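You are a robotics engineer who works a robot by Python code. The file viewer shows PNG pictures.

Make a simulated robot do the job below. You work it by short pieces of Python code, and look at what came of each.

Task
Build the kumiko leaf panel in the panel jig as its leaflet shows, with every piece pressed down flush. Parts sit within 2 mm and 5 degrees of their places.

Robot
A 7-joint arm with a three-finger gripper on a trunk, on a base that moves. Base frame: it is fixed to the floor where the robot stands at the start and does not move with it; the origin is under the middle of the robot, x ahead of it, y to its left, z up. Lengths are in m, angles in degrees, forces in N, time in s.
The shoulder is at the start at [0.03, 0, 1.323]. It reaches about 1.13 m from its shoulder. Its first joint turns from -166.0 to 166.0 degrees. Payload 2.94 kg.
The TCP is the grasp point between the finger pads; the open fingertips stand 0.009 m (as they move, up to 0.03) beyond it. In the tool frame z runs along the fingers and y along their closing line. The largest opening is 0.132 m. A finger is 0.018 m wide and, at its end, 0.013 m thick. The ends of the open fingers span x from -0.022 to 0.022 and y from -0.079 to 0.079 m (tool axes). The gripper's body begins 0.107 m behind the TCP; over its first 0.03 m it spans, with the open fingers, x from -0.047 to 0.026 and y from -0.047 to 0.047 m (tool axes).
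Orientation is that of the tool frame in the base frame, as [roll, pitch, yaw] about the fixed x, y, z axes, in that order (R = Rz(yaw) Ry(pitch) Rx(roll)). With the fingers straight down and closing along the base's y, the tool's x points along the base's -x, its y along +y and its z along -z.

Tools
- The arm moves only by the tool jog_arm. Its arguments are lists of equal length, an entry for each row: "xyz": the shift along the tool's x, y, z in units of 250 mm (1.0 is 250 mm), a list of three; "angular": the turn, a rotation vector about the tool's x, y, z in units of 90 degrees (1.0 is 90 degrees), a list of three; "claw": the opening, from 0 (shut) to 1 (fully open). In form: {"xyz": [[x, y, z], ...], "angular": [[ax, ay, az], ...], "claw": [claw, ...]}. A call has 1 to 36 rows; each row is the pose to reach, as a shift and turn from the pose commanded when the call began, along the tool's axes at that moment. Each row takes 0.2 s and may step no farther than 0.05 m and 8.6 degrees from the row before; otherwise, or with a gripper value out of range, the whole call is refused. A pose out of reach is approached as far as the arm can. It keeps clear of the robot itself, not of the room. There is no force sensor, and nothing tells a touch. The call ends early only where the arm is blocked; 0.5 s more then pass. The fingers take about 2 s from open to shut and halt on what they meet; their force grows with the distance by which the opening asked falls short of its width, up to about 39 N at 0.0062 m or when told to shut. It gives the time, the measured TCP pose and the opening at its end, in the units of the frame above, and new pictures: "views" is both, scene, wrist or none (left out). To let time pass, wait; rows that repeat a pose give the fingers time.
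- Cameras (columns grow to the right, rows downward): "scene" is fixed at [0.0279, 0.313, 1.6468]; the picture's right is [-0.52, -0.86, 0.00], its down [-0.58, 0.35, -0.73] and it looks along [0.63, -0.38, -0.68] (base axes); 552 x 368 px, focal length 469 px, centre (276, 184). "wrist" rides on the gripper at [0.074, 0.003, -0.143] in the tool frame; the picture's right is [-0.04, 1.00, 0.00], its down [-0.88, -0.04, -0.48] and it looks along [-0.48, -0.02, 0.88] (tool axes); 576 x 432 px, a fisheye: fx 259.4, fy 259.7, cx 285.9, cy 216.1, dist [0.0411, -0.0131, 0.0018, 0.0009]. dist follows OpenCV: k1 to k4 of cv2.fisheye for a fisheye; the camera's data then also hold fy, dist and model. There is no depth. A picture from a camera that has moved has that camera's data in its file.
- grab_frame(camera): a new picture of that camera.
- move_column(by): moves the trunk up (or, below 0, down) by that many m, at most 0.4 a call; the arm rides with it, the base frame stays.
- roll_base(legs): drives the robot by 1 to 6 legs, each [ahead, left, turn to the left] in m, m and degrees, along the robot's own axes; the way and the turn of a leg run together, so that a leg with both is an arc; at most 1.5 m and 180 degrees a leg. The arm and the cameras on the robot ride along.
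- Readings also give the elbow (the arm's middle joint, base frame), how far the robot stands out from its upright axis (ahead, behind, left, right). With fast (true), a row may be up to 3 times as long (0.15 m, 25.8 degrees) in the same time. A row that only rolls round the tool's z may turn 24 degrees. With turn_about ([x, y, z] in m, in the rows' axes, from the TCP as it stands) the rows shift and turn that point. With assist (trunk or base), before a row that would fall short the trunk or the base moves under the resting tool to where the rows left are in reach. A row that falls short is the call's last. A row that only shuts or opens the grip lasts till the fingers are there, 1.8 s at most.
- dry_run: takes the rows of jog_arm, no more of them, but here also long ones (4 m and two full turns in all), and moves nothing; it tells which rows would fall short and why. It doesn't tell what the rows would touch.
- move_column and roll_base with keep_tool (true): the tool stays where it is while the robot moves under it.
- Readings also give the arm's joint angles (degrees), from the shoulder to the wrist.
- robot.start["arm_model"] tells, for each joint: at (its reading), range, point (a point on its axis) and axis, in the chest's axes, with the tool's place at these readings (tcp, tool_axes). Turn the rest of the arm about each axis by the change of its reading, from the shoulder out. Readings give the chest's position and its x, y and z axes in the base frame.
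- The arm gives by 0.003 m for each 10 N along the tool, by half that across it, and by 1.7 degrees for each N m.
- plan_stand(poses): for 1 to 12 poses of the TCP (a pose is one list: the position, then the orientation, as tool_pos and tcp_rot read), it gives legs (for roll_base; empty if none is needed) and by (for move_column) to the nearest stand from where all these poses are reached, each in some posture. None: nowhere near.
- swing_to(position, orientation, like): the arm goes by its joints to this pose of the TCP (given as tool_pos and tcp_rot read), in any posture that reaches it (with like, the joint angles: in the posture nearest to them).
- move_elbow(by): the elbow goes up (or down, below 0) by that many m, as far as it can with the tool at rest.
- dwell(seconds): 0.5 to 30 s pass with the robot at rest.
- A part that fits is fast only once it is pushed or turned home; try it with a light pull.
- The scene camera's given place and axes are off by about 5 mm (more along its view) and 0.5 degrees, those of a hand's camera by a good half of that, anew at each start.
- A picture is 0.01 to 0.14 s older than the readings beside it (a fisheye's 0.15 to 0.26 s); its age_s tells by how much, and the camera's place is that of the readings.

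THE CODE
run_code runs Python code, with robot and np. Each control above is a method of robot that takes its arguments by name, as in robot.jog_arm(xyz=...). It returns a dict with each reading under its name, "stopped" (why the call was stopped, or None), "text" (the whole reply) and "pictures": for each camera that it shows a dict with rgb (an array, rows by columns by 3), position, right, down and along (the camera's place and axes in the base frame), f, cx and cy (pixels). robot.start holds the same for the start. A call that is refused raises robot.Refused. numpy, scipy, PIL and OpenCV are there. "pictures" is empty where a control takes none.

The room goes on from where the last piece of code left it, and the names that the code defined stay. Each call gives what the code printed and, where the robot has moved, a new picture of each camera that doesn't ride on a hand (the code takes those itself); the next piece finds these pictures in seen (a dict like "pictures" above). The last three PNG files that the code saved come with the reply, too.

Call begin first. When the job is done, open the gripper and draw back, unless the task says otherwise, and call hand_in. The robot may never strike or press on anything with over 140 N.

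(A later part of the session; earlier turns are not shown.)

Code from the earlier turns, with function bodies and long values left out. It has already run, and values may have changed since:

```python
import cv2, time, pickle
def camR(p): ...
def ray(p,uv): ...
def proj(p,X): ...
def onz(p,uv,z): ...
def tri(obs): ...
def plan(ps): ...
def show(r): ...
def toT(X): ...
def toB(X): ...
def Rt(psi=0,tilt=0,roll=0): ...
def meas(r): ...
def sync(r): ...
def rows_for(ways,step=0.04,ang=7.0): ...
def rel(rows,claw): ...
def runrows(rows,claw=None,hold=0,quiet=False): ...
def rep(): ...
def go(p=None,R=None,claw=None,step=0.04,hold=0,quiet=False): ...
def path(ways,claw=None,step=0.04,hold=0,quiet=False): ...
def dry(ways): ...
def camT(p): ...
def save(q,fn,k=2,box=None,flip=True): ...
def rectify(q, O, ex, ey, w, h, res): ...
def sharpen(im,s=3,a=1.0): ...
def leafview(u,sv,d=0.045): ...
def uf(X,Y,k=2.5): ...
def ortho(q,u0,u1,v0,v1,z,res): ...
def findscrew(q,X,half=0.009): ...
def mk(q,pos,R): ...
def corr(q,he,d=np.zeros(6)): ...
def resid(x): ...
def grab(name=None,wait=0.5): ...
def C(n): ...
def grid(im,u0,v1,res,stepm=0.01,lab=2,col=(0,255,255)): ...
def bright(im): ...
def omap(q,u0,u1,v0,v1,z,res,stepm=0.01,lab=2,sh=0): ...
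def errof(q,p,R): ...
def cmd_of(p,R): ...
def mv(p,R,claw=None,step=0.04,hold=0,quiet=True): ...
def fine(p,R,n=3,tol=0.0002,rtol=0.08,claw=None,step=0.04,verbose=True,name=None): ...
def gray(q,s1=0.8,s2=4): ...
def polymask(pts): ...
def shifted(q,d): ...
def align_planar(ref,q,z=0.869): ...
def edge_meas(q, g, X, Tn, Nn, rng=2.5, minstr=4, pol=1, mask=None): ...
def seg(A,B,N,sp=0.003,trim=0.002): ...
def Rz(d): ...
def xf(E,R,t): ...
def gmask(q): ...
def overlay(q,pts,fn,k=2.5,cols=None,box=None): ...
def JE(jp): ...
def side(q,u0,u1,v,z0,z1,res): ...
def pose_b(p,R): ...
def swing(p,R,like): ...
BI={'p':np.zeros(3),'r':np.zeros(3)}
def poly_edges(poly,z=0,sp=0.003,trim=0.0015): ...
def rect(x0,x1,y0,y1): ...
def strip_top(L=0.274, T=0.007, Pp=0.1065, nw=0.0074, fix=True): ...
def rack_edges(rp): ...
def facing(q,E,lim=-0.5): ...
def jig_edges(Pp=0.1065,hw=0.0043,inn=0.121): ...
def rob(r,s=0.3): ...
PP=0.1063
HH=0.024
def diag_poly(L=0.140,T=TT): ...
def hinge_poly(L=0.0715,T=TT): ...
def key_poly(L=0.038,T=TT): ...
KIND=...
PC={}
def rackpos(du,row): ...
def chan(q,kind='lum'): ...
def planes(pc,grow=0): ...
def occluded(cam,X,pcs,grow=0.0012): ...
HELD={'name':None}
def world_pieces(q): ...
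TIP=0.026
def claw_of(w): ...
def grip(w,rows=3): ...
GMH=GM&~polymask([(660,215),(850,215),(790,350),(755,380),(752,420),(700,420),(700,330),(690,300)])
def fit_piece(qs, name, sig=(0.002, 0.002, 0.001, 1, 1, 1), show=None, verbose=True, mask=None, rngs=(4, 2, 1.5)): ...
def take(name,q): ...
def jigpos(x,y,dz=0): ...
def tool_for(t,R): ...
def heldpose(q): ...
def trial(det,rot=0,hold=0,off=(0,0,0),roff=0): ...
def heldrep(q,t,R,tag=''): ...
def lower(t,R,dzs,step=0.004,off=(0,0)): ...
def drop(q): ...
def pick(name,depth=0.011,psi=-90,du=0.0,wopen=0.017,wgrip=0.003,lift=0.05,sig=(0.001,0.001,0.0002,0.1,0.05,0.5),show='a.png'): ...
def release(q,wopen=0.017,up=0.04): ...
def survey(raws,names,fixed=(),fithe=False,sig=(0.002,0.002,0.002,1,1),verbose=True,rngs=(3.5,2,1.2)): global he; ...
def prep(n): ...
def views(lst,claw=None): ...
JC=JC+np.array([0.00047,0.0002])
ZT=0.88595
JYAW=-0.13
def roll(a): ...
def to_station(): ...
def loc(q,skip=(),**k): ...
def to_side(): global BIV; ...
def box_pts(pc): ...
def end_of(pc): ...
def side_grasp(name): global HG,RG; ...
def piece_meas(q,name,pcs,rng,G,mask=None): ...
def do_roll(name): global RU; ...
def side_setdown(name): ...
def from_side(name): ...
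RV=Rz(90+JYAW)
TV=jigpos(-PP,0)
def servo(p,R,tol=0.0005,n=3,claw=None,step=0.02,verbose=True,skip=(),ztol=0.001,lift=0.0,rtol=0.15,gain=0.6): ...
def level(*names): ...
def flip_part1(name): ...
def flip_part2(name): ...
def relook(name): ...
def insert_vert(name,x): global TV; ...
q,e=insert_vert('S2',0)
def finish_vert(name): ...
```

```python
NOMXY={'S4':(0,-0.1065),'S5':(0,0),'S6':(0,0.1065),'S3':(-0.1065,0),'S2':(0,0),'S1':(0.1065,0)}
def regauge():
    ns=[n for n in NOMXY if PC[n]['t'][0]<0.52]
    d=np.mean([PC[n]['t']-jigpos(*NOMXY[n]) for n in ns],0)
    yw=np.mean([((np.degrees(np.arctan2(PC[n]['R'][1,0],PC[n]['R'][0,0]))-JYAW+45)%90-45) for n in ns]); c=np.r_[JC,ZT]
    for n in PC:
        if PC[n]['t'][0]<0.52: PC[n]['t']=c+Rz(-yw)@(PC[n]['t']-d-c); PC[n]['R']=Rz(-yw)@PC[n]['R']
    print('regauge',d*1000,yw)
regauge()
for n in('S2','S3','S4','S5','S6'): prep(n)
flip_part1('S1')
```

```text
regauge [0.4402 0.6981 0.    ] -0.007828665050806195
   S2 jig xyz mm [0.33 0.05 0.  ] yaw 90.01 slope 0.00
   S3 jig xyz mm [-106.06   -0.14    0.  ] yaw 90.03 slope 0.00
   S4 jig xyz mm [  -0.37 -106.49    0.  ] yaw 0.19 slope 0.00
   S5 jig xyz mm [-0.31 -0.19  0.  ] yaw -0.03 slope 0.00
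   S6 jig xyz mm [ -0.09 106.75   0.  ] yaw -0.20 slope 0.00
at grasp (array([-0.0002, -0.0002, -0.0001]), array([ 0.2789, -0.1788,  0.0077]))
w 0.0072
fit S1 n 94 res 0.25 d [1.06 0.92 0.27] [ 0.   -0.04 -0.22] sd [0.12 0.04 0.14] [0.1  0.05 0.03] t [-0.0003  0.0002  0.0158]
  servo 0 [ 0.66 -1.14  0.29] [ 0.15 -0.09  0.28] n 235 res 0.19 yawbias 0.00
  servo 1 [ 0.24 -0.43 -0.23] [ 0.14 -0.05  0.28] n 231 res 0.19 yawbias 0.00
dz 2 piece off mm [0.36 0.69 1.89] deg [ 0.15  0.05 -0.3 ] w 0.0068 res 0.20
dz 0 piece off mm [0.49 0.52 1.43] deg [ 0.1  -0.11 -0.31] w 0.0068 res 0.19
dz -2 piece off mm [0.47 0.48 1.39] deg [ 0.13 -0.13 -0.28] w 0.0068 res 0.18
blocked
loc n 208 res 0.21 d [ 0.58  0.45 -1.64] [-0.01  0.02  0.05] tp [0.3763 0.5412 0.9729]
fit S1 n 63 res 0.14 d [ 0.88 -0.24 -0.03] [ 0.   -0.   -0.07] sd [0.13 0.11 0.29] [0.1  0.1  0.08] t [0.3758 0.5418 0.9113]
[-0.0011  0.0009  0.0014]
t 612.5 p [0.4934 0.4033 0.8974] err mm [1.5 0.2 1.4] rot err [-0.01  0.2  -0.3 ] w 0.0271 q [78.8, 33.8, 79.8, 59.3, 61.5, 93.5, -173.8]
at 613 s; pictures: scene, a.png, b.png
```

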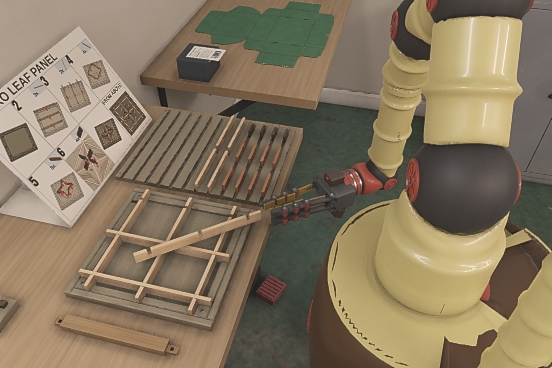

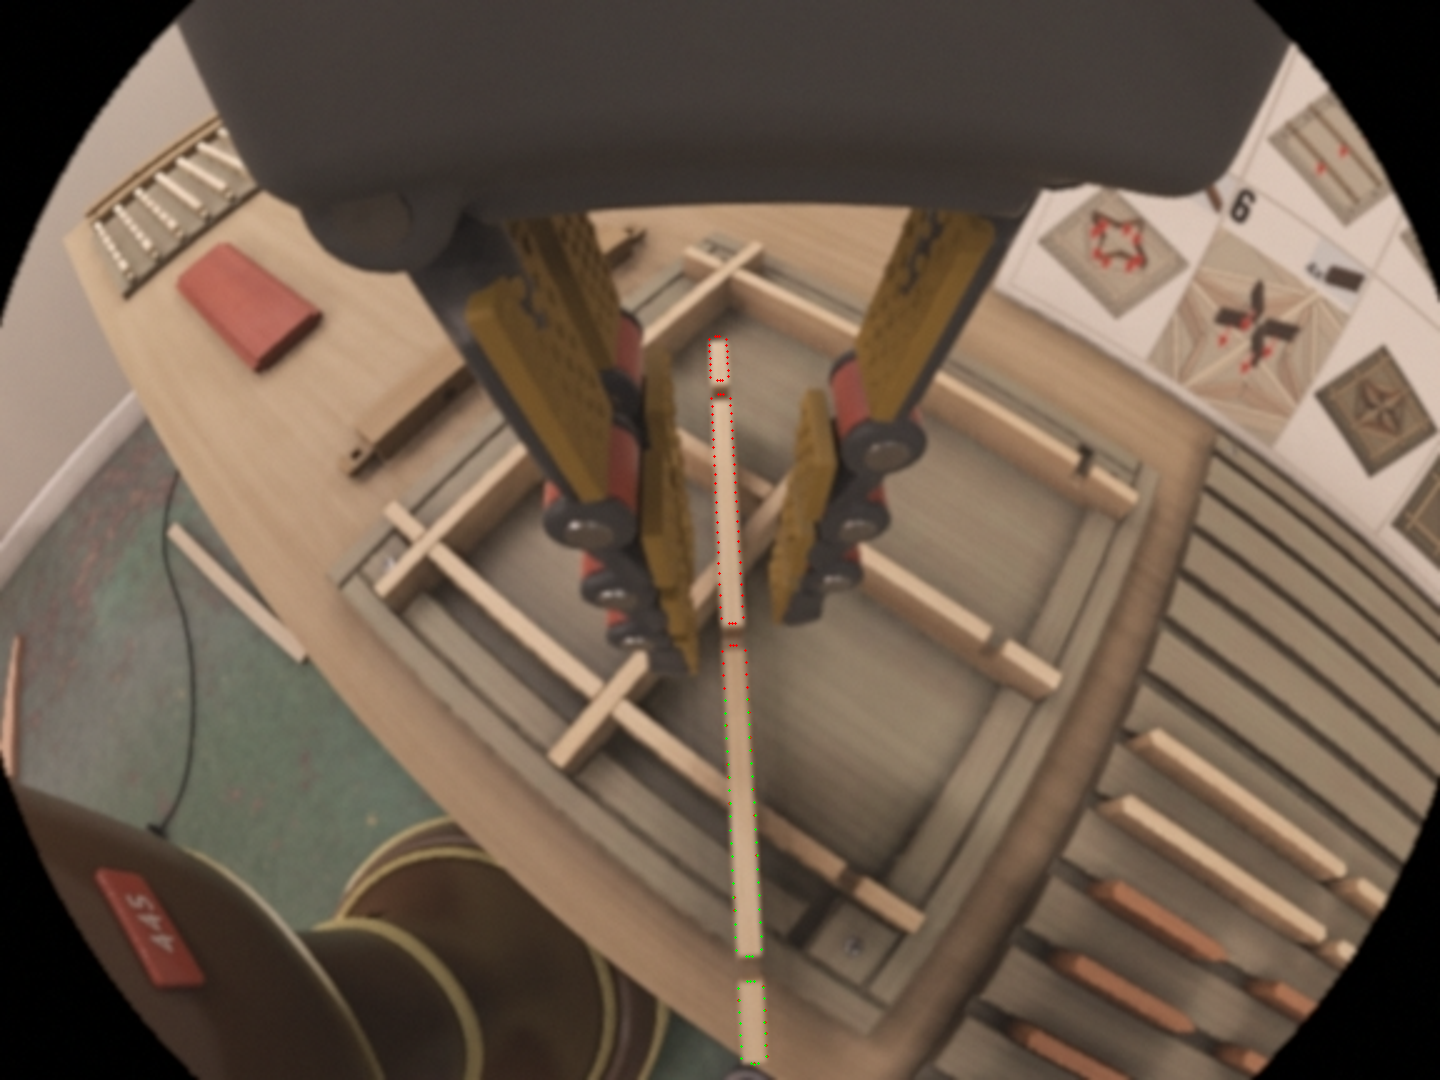

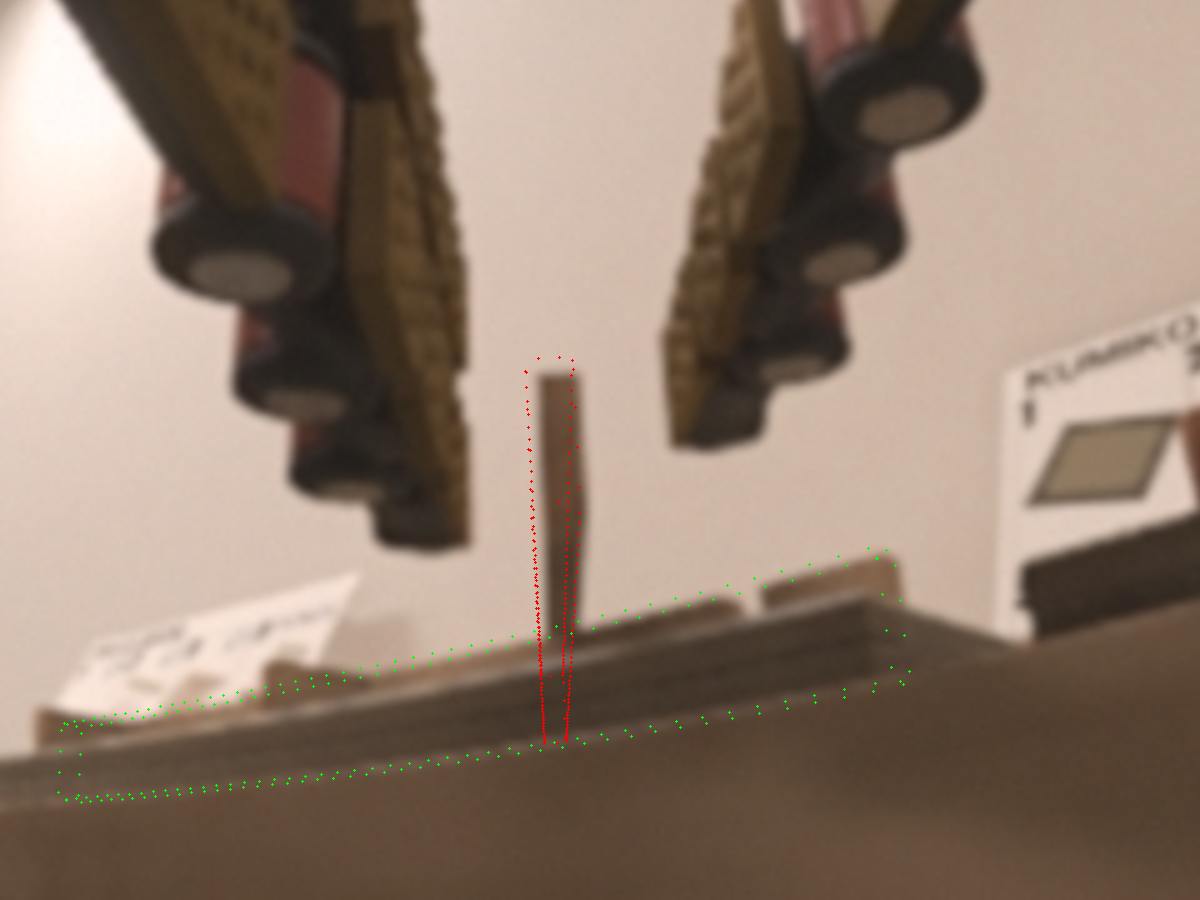

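```python
PC['S1']['t'][2]=0.9096; PC['S1']['R']=Rz(np.degrees(np.arctan2(PC['S1']['R'][1,0],PC['S1']['R'][0,0])))
flip_part2('S1')
```

```text
approach err (array([ 0.0011, -0.0003, -0.0006]), array([ 0.125 , -0.052 ,  0.3135]))
t 614.7 p [0.4656 0.4342 0.8962] err mm [ 1.  -0.   0.6] rot err [-0.1   0.17 -0.25] w 0.0271 q [73.9, 29.8, 86.2, 57.3, 66.9, 92.7, -173.8]
0.0069 (array([ 0.0006, -0.0003, -0.0009]), array([ 0.2271, -0.1754,  0.3191]))
[-0.0112  0.0003  0.1398]
t 620.2 p [0.4658 0.4338 0.9467] err mm [ 1.3 -0.4  1.1] rot err [-0.31  0.25 -0.25] w 0.0069 q [73.8, 21.0, 87.9, 62.2, 67.1, 93.4, -171.6]
t 627.4 p [0.4651 0.4347 0.9484] err mm [0.6 0.6 2.8] rot err [ 0.1   0.02 -0.45] w 0.0069 q [73.7, 40.9, 56.6, 85.5, 67.0, 88.9, -3.0]
[0.0128 0.0002 0.1399]
loc n 169 res 0.18 d [-0.69 -0.55 -0.5 ] [-0.02 -0.03  0.05] tp [0.4647 0.4345 0.9062]
 piece off mm [ 1.84 -0.72  9.09] deg [-0.04 -0.04 -0.7 ] w 0.0069 res 0.18
at 629 s; pictures: scene, a.png, b.png
```

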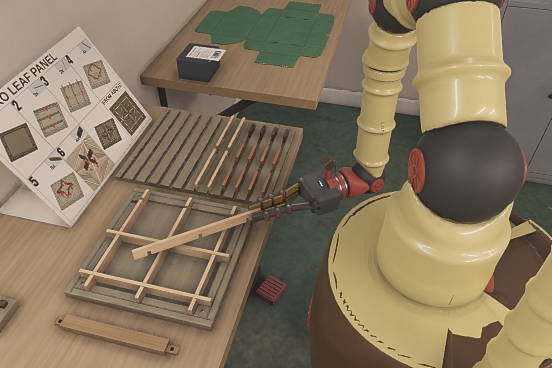

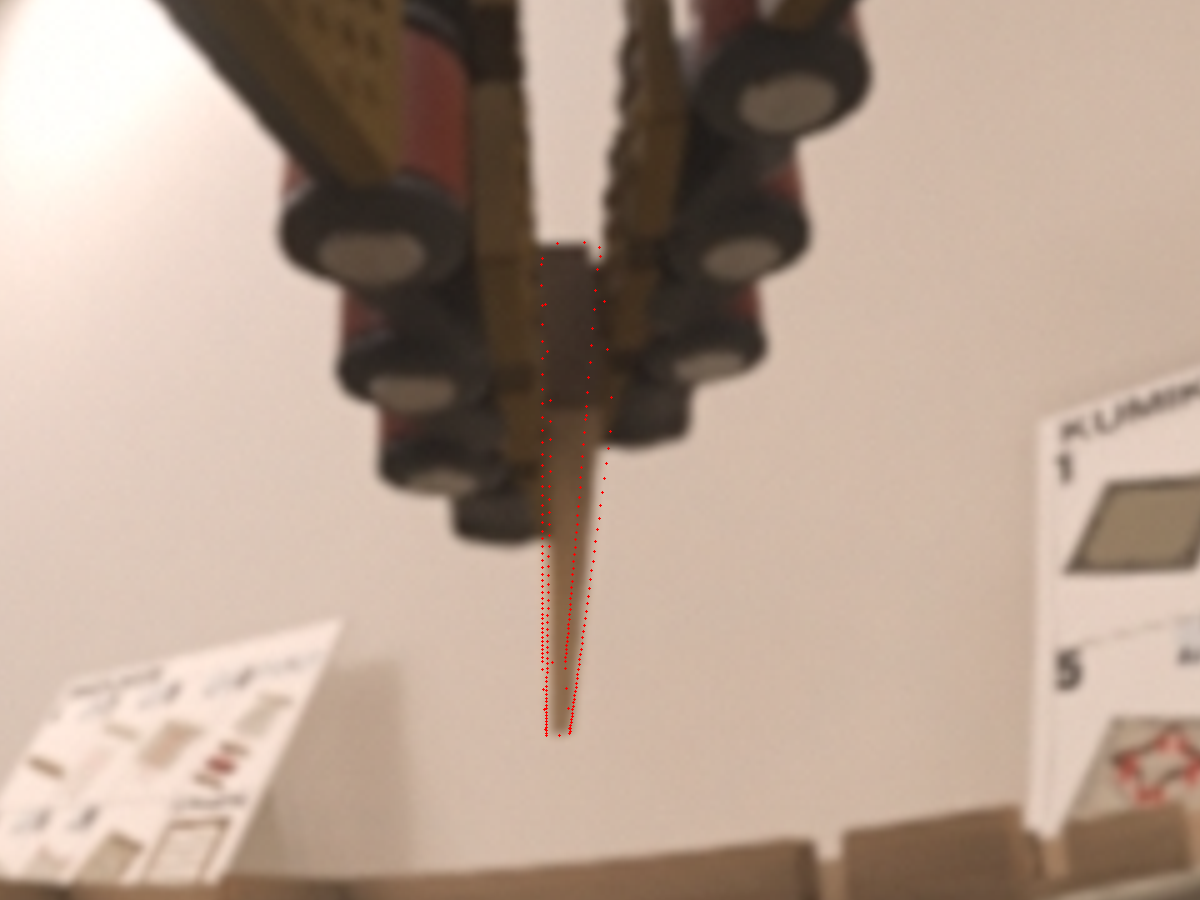

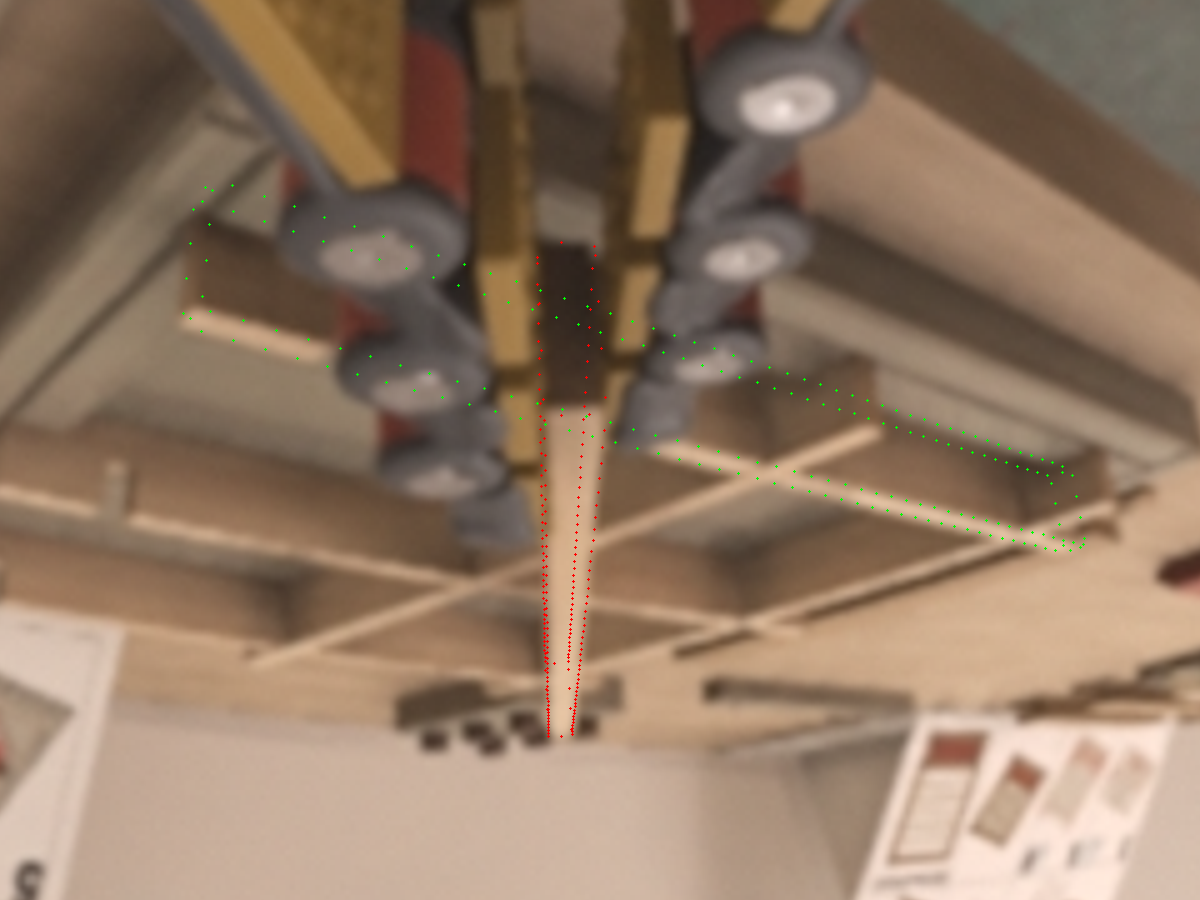

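```python
HELD['t'][0]=0.0123
q=side_setdown('S1')
overlay(q,[proj(q,box_pts(PC['S1']))[::3],proj(q,box_pts(PC['S4']))[::3]],'c.png',k=5,box=(450,400,1050,850))
from_side('S1'); relook('S1')
```

```text
piece off mm [1.95 0.8  3.51] deg [-0.   -0.03 -0.73] w 0.0069 res 0.19
 piece off mm [ 2.25  0.67 -0.14] deg [-0.08 -0.   -0.77] w 0.0069 res 0.17
t 642.1 p [0.3967 0.5226 0.9898] err mm [1.5 0.7 1. ] rot err [-0.12  0.29 -0.3 ] w 0.0186 q [18.3, 20.2, 15.1, 124.6, 0.8, 20.0, 121.3]
loc n 421 res 0.19 d [-0.85 -0.64 -0.16] [-0.04  0.05 -0.02] tp [0.3562 0.5663 0.9649]
loc n 392 res 0.18 d [-0.07  0.35 -0.9 ] [ 0.08 -0.03  0.01] tp [0.4167 0.576  0.966 ]
fit S1 n 180 res 0.38 d [ 0.55  0.23 -0.36] [0.01 0.06 0.15] sd [0.2  0.04 0.21] [0.1  0.15 0.02] t [0.3755 0.542  0.9096]
[-0.0014  0.001  -0.0004]
loc n 417 res 0.20 d [-0.14 -0.36 -0.4 ] [ 0.04 -0.02  0.05] tp [0.353  0.5694 0.9568]
fit S1 n 83 res 0.15 d [-0.01  0.16 -0.02] [ 0.   -0.   -0.05] sd [0.15 0.04 0.2 ] [0.1  0.05 0.03] t [0.3756 0.5421 0.9096]
at 652 s; pictures: scene, c.png, a.png, b.png
```

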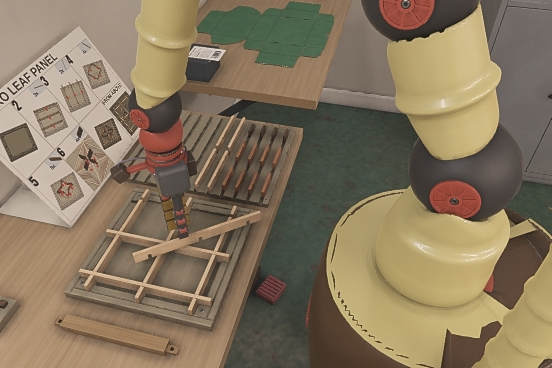

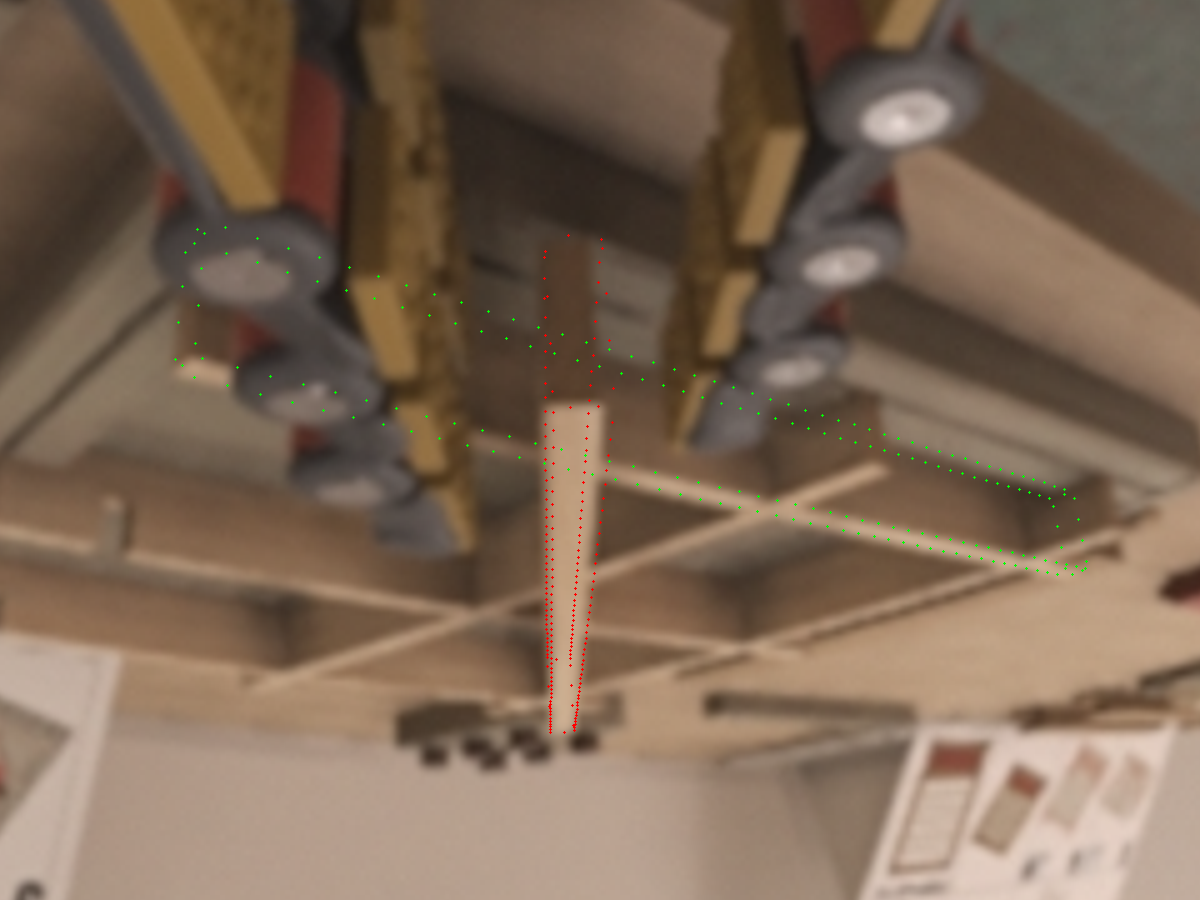

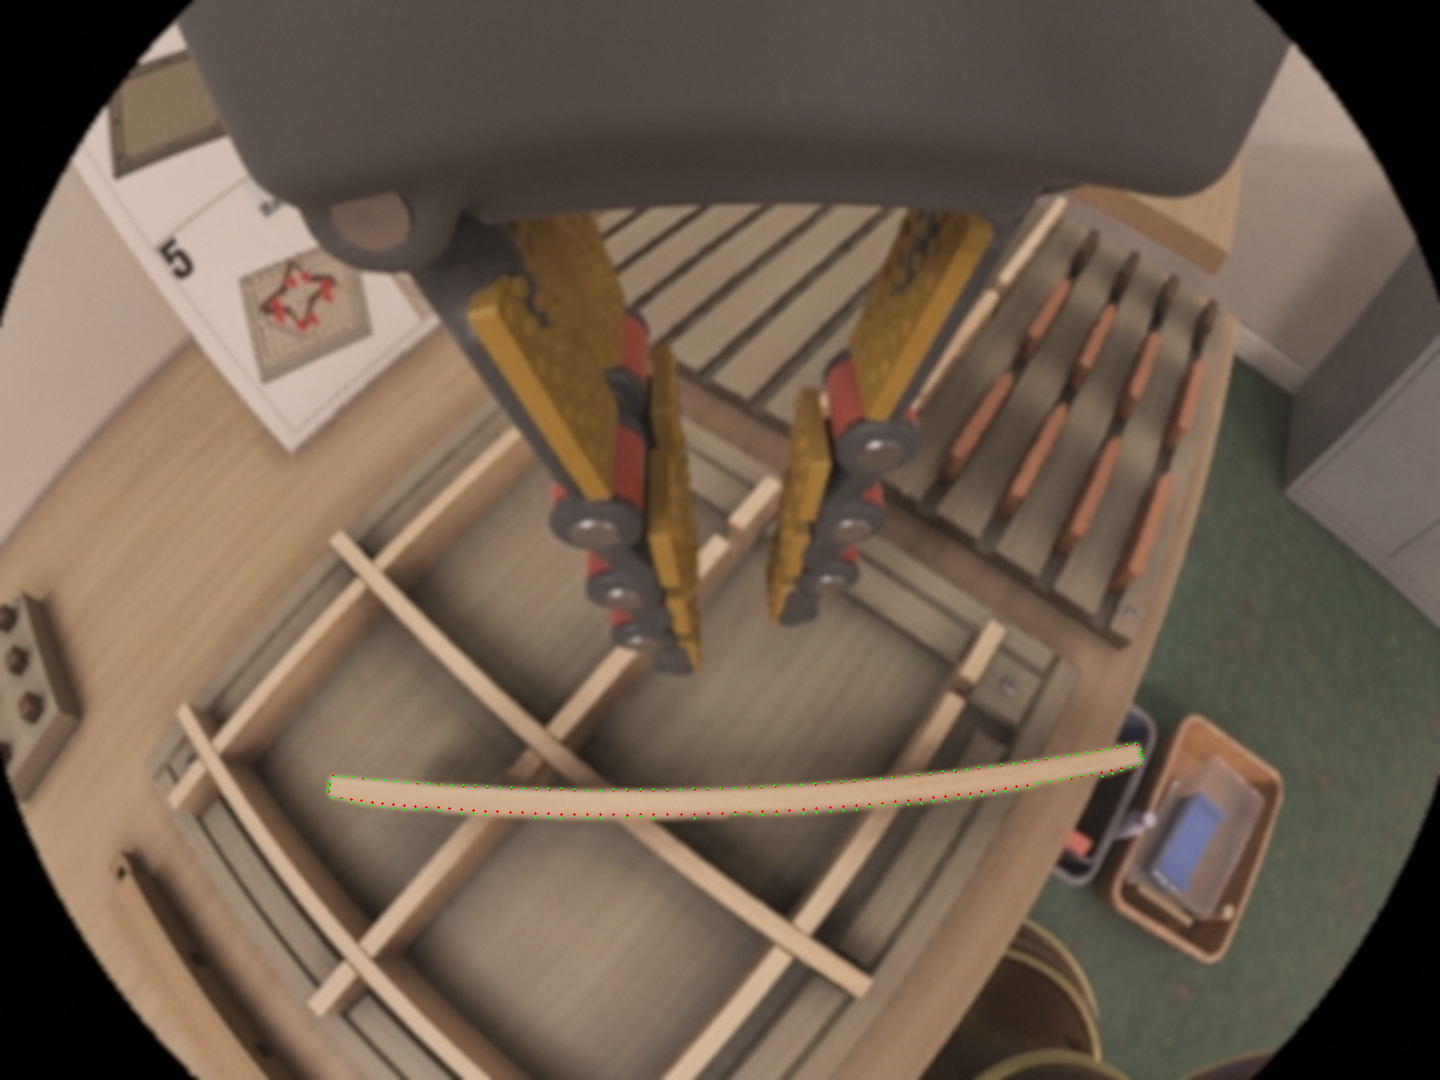

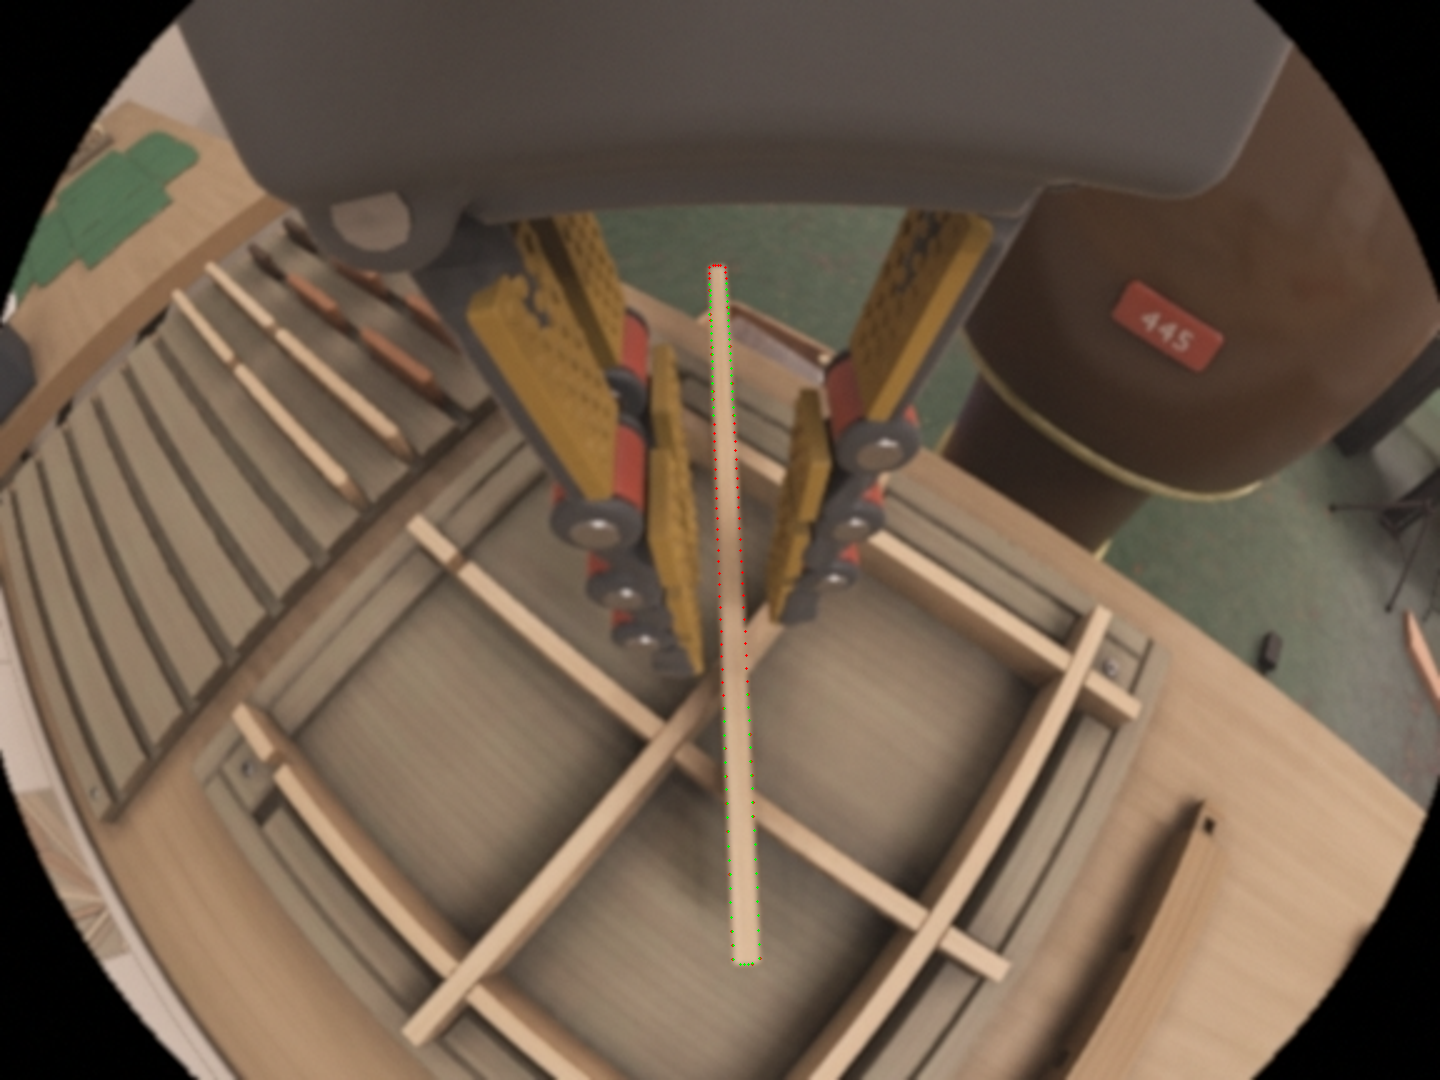

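```python
q,e=insert_vert('S1',PP+0.0000)
```

```text
at grasp (array([ 0.0001, -0.0005, -0.0003]), array([ 0.2649,  0.0261, -0.0326]))
w 0.0068
fit S1 n 94 res 0.22 d [-0.07  0.12 -0.06] [ 0.   -0.01 -0.5 ] sd [0.13 0.04 0.2 ] [0.1  0.05 0.02] t [-0.0353  0.0001  0.016 ]
  servo 0 [-0.68  0.16 -0.01] [0.06 0.25 0.06] n 346 res 0.14 yawbias 0.30
  servo 1 [-0.73 -0.08  0.06] [0.06 0.25 0.06] n 346 res 0.14 yawbias 0.30
  servo 2 [-0.71 -0.07  0.08] [0.06 0.25 0.06] n 346 res 0.14 yawbias 0.30
  servo 3 [ 0.6  -0.67 -0.06] [0.11 0.2  0.05] n 346 res 0.14 yawbias 0.30
  servo 4 [-0.58  0.37 -0.52] [0.09 0.26 0.08] n 345 res 0.15 yawbias 0.30
  servo 5 [-0.21 -0.51  0.69] [0.02 0.13 0.03] n 348 res 0.14 yawbias 0.30
  servo 6 [-0.09 -0.1   0.12] [0.03 0.12 0.03] n 348 res 0.13 yawbias 0.30
 piece off mm [ 0.09 -0.14 26.86] deg [-0.12  0.03 -0.03] w 0.0068 res 0.13
dz 22 piece off mm [-0.45 -0.05 22.04] deg [-0.17  0.03 -0.07] w 0.0068 res 0.14
dz 19 piece off mm [-0.52 -0.02 19.33] deg [-0.19  0.04 -0.03] w 0.0068 res 0.14
dz 15 piece off mm [-0.22  0.21 15.56] deg [-0.24  0.1  -0.02] w 0.0068 res 0.15
dz 12 piece off mm [-0.24  0.27 12.77] deg [-0.23  0.11 -0.01] w 0.0068 res 0.17
dz 9 piece off mm [-0.11 -0.01  9.1 ] deg [-0.19  0.12  0.02] w 0.0068 res 0.15
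dz 6 piece off mm [ 0.18 -0.01  6.12] deg [-0.19  0.24 -0.02] w 0.0068 res 0.16
at 680 s; pictures: scene, a.png, b.png
```

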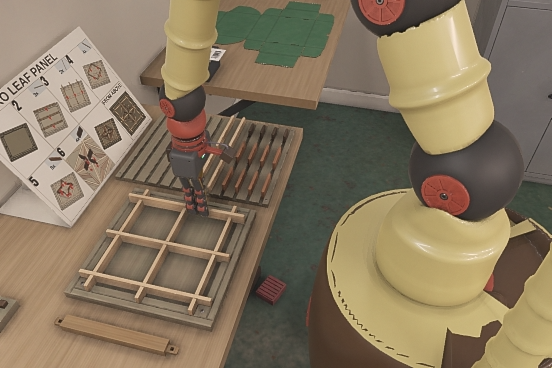

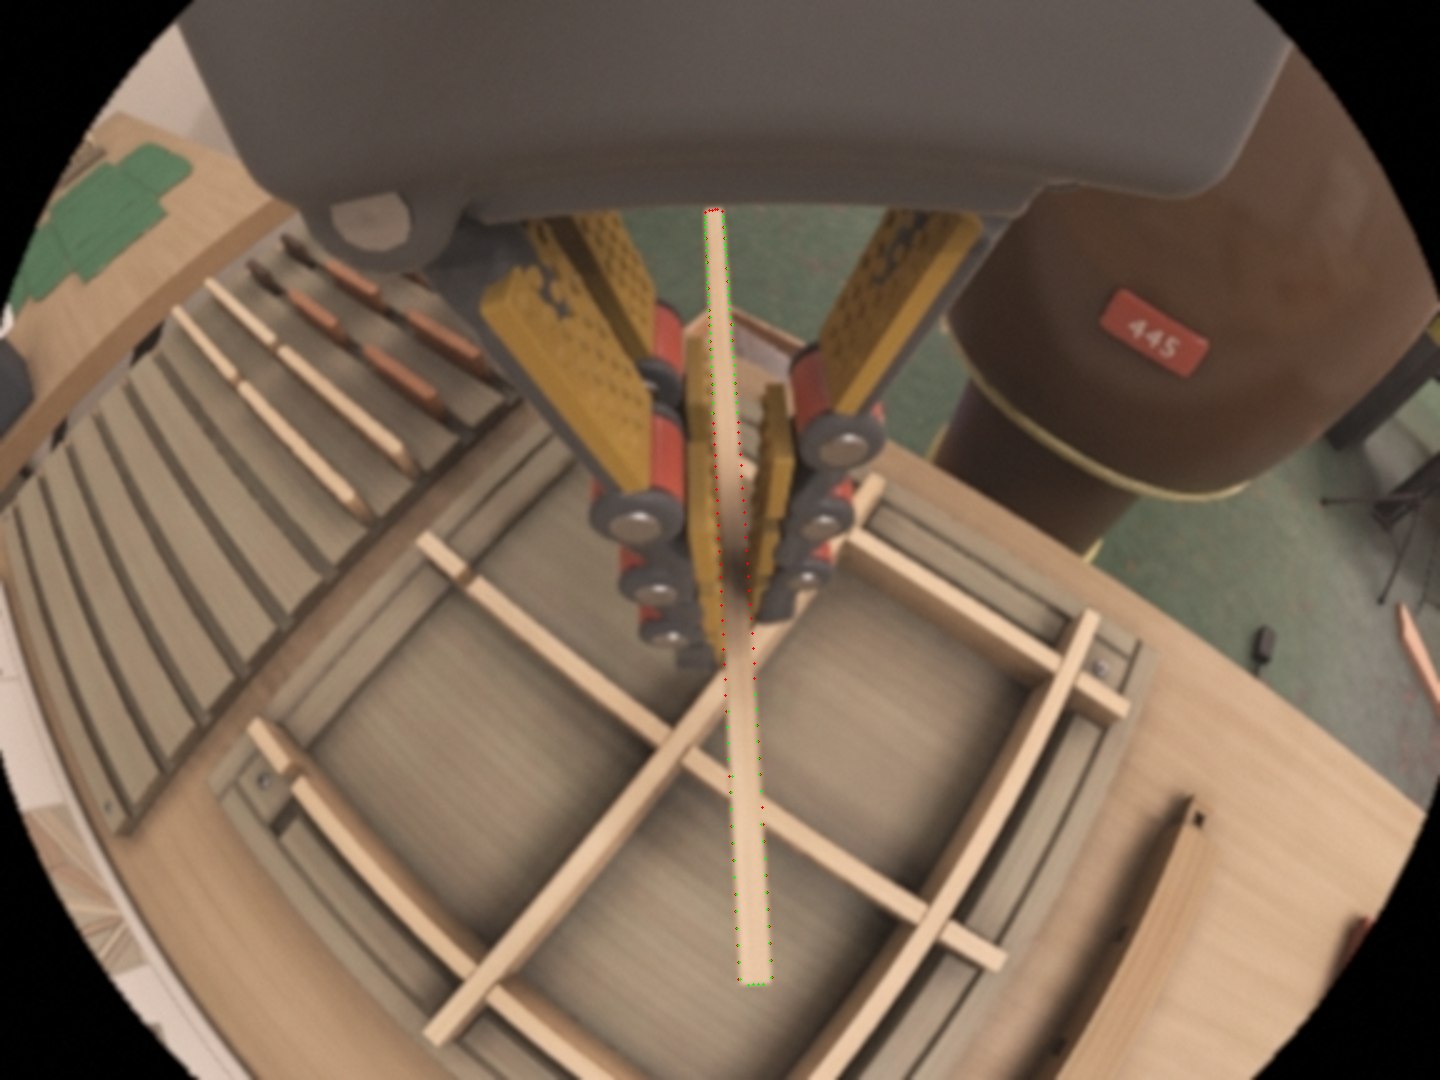

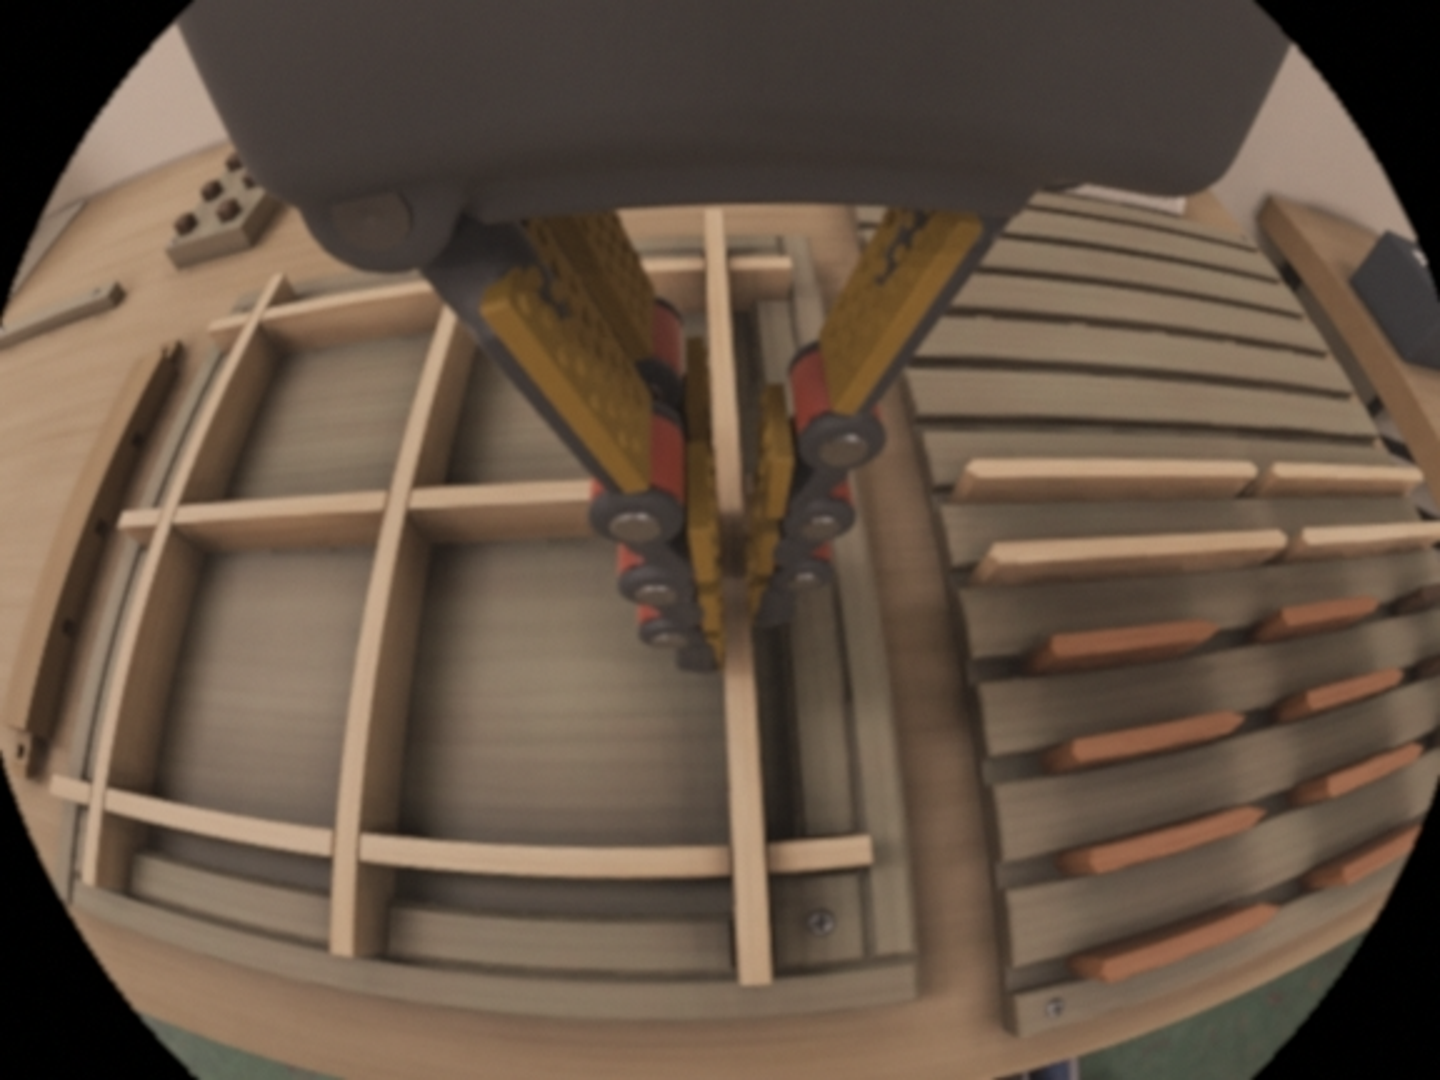

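```python
V3=finish_vert('S1')
```

```text
dz 3 piece off mm [ 0.02 -0.17  4.35] deg [ 0.09 -0.26  0.07] w 0.0068 res 0.19
dz 0 piece off mm [-0.16 -0.15  1.96] deg [ 0.13 -0.3   0.06] w 0.0068 res 0.22
dz -3 piece off mm [-0.16 -0.14  1.84] deg [ 0.1  -0.27  0.05] w 0.0068 res 0.21
blocked
dz -6 piece off mm [ 0.09 -0.28 -0.95] deg [0.07 0.26 0.04] w 0.0068 res 0.27
blocked
res 0.13 n 2059
   S1 jig xyz mm [106.55   0.71   0.37] yaw 90.00 slope 0.00
   S2 jig xyz mm [0.34 0.65 0.42] yaw 90.04 slope -0.01
   S3 jig xyz mm [-106.16    0.49    0.28] yaw 90.01 slope 0.09
   S4 jig xyz mm [  -0.18 -105.74    0.39] yaw 0.16 slope 0.28
   S5 jig xyz mm [-0.74  0.55  0.19] yaw -0.08 slope 0.54
   S6 jig xyz mm [ -0.4  107.35  -0.25] yaw -0.36 slope 0.60
at 703 s; pictures: scene, a.png
```

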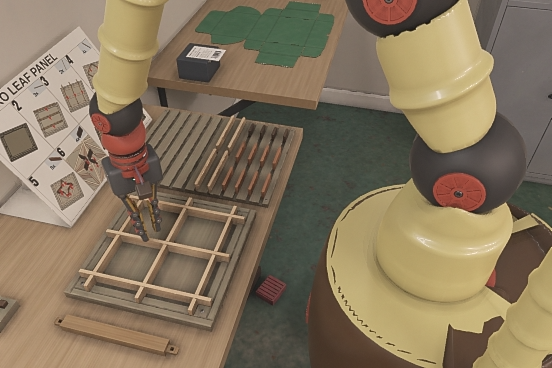

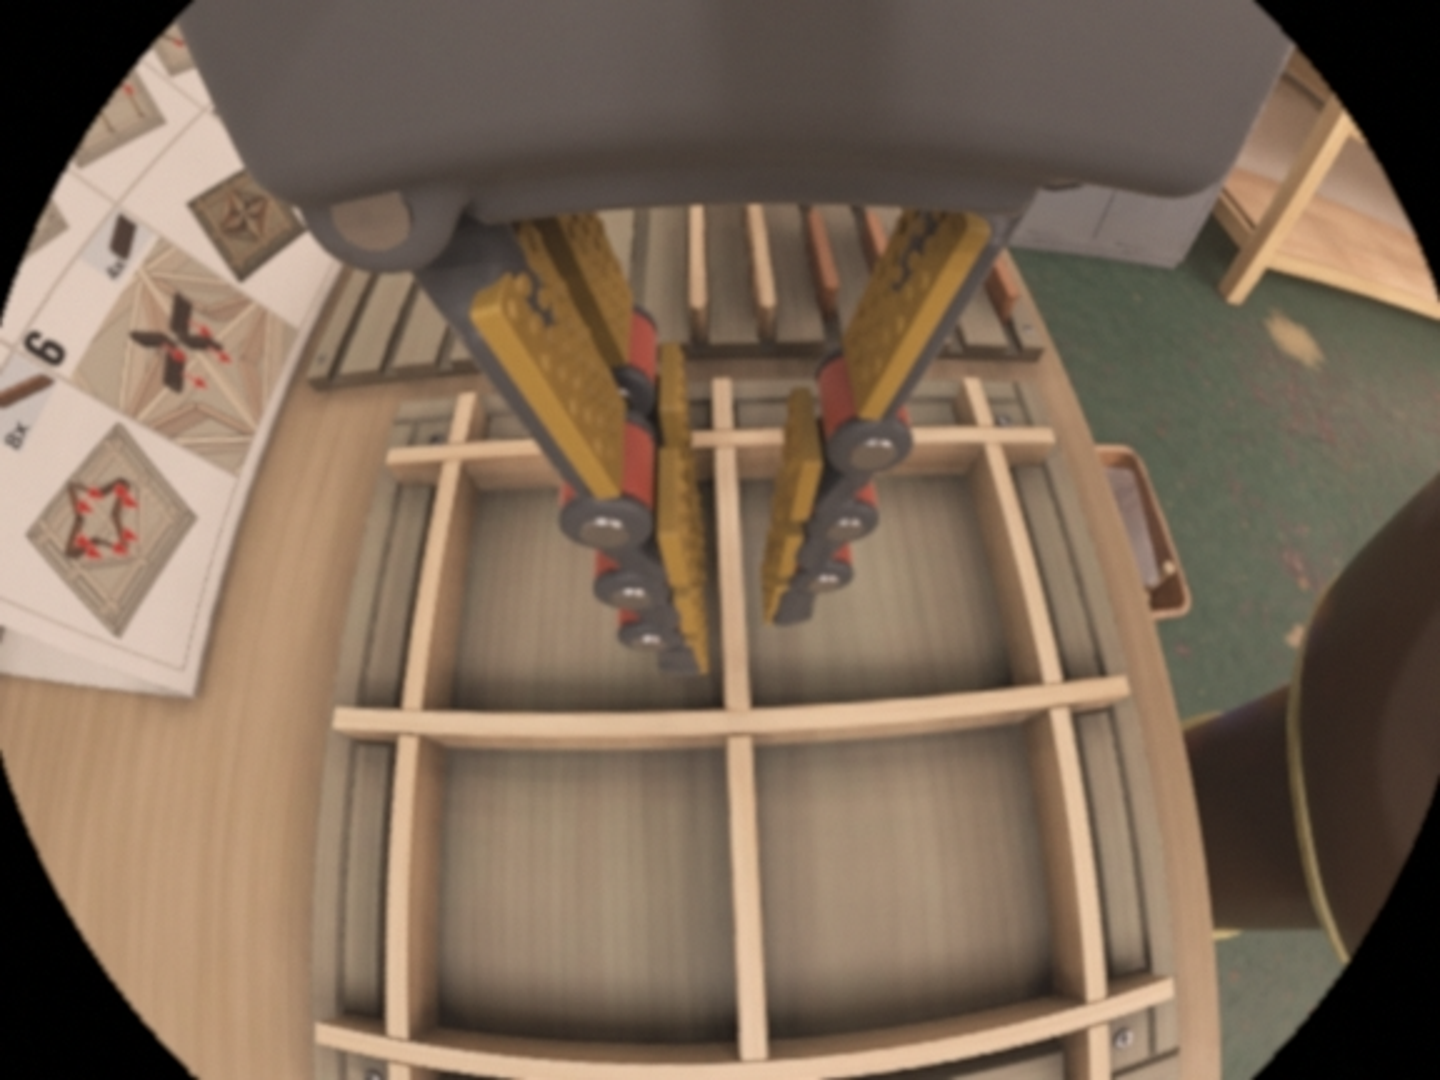

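```python
V4=views([(0,-0.03,0.93,-135),(0.0,0.06,0.93,0),(0,0.0,0.93,45),(0.0,0.0,0.93,135),(0.03,0.03,0.93,90),(0.06,0.0,0.93,-90)],claw=claw_of(0.017))
GAM={'g':1.0}
def chan(q,kind='lum'):
    f=255*(q['rgb'].astype(np.float32)/255)**GAM['g']
    g={'lum':lambda:f.mean(2),'red':lambda:f[...,0],'or':lambda:f[...,0]-0.55*f[...,1]-0.1*f[...,2]}[kind]()
    return cv2.GaussianBlur(g*(2 if kind=='or' else 1),(0,0),0.5)
GRID=['S1','S2','S3','S4','S5','S6']
import copy
PC0=copy.deepcopy(PC)
for g in(1.0,1.6,2.2):
    GAM['g']=g; PC.update(copy.deepcopy(PC0))
    QS=survey(V3+V4,GRID,sig=(0.002,0.002,0.002,1,1))
    rs=[]
    for q in QS:
        G={}
        for n in GRID:
            o=piece_meas(q,n,PC,1.5,G)
            if o is not None: rs+=list(((o[1]-proj(q,o[0]))*o[2]).sum(1))
    print('gamma',g,'mean out px',np.mean(rs),'sd',np.std(rs))
```

```text
res 0.13 n 4595
   S1 jig xyz mm [106.46   0.49   0.87] yaw 90.08 slope 0.13
   S2 jig xyz mm [0.24 0.48 0.84] yaw 90.07 slope 0.05
   S3 jig xyz mm [-106.25    0.45    0.68] yaw 90.05 slope 0.03
   S4 jig xyz mm [   0.03 -105.81    0.74] yaw 0.13 slope 0.16
   S5 jig xyz mm [-0.01  0.49  0.76] yaw 0.04 slope 0.14
   S6 jig xyz mm [ -0.12 106.98   0.7 ] yaw -0.08 slope 0.21
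gamma 1.0 mean out px -0.024605573134363224 sd 0.13687133416056216
res 0.12 n 4598
   S1 jig xyz mm [106.5    0.54   0.7 ] yaw 90.08 slope 0.13
   S2 jig xyz mm [0.18 0.5  0.63] yaw 90.07 slope 0.05
   S3 jig xyz mm [-106.37    0.49    0.55] yaw 90.07 slope 0.01
   S4 jig xyz mm [   0.1  -105.95    0.44] yaw 0.10 slope 0.11
   S5 jig xyz mm [0.04 0.51 0.49] yaw 0.04 slope 0.09
   S6 jig xyz mm [ -0.07 107.13   0.45] yaw -0.05 slope 0.18
gamma 1.6 mean out px -0.15571475920203293 sd 0.1357342188624777
res 0.14 n 4632
   S1 jig xyz mm [106.55   0.56   0.55] yaw 90.09 slope 0.13
   S2 jig xyz mm [0.14 0.5  0.48] yaw 90.07 slope 0.07
   S3 jig xyz mm [-106.47    0.52    0.42] yaw 90.07 slope -0.01
   S4 jig xyz mm [   0.19 -106.08    0.15] yaw 0.08 slope 0.06
   S5 jig xyz mm [0.1  0.52 0.24] yaw 0.04 slope 0.05
   S6 jig xyz mm [ -0.02 107.27   0.22] yaw -0.03 slope 0.15
gamma 2.2 mean out px -0.2723524576729696 sd 0.160016353933438
at 726 s; pictures: scene
```

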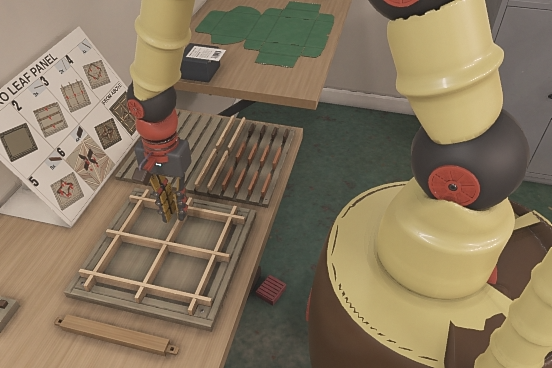

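```python
GAM['g']=2.2; TT=0.007; PP=0.1066; LL=0.2728
KIND['up'].update(E=strip_top(LL,TT,PP,0.0081),poly=rect(-LL/2,LL/2,-TT/2,TT/2)); KIND['down'].update(poly=rect(-LL/2,LL/2,-TT/2,TT/2)); KIND['down']['E']=poly_edges(KIND['down']['poly'],sp=0.004)
QS=survey(V3+V4,GRID,fithe=True); QS=survey(V3+V4,GRID,sig=(0.002,0.002,0.0001,0.03,1))
level(*GRID); regauge()
for n in GRID: prep(n)
VR=[]
for (u,v,psi,z) in [(0.605,0.67,0,0.915),(0.755,0.67,0,0.915),(0.79,0.58,0,0.915),(0.69,0.58,0,0.915),(0.585,0.58,0,0.915),(0.66,0.504,-90,0.915),(0.76,0.504,-90,0.915),(0.85,0.504,-90,0.915),(0.70,0.60,-90,0.915)]:
    mv([u,v,z+0.01],Rt(psi,0),claw=1.0,hold=1); VR.append(grab()['raw'])
rep()
```

```text
he [-2.0808  2.2852  2.2669] [0.2036 0.1064 0.0279]
res 0.11 n 4708
   S1 jig xyz mm [106.44   0.48   0.72] yaw 90.08 slope 0.13
   S2 jig xyz mm [0.22 0.47 0.58] yaw 90.06 slope 0.04
   S3 jig xyz mm [-106.2     0.49    0.59] yaw 90.08 slope -0.02
   S4 jig xyz mm [   0.06 -105.85    0.55] yaw 0.11 slope 0.13
   S5 jig xyz mm [0.07 0.46 0.57] yaw 0.04 slope 0.07
   S6 jig xyz mm [ -0.08 106.92   0.57] yaw -0.05 slope 0.16
res 0.11 n 4708
   S1 jig xyz mm [106.44   0.48   0.72] yaw 90.08 slope 0.13
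   S2 jig xyz mm [0.22 0.46 0.58] yaw 90.06 slope 0.04
   S3 jig xyz mm [-106.2     0.49    0.59] yaw 90.08 slope -0.02
   S4 jig xyz mm [   0.06 -105.86    0.55] yaw 0.11 slope 0.13
   S5 jig xyz mm [0.07 0.45 0.57] yaw 0.04 slope 0.07
   S6 jig xyz mm [ -0.08 106.92   0.57] yaw -0.05 slope 0.16
regauge [0.0858 0.4898 0.    ] 0.05442226143302994
   S1 jig xyz mm [106.35  -0.12   0.  ] yaw 90.02 slope 0.00
   S2 jig xyz mm [ 0.13 -0.03  0.  ] yaw 90.01 slope 0.00
   S3 jig xyz mm [-106.29    0.1     0.  ] yaw 90.03 slope 0.00
   S4 jig xyz mm [  -0.12 -106.34    0.  ] yaw 0.06 slope 0.00
   S5 jig xyz mm [-0.01 -0.04  0.  ] yaw -0.02 slope 0.00
   S6 jig xyz mm [ -0.07 106.43   0.  ] yaw -0.10 slope 0.00
t 747.0 p [0.6986 0.5993 0.9264] err mm [ 1.1 -1.7  2.9] rot err [-0.2  0.2 -0.1] w 0.1314 q [42.1, 40.2, 26.9, 76.9, 0.3, 35.9, 47.7]
at 747 s; pictures: scene
```

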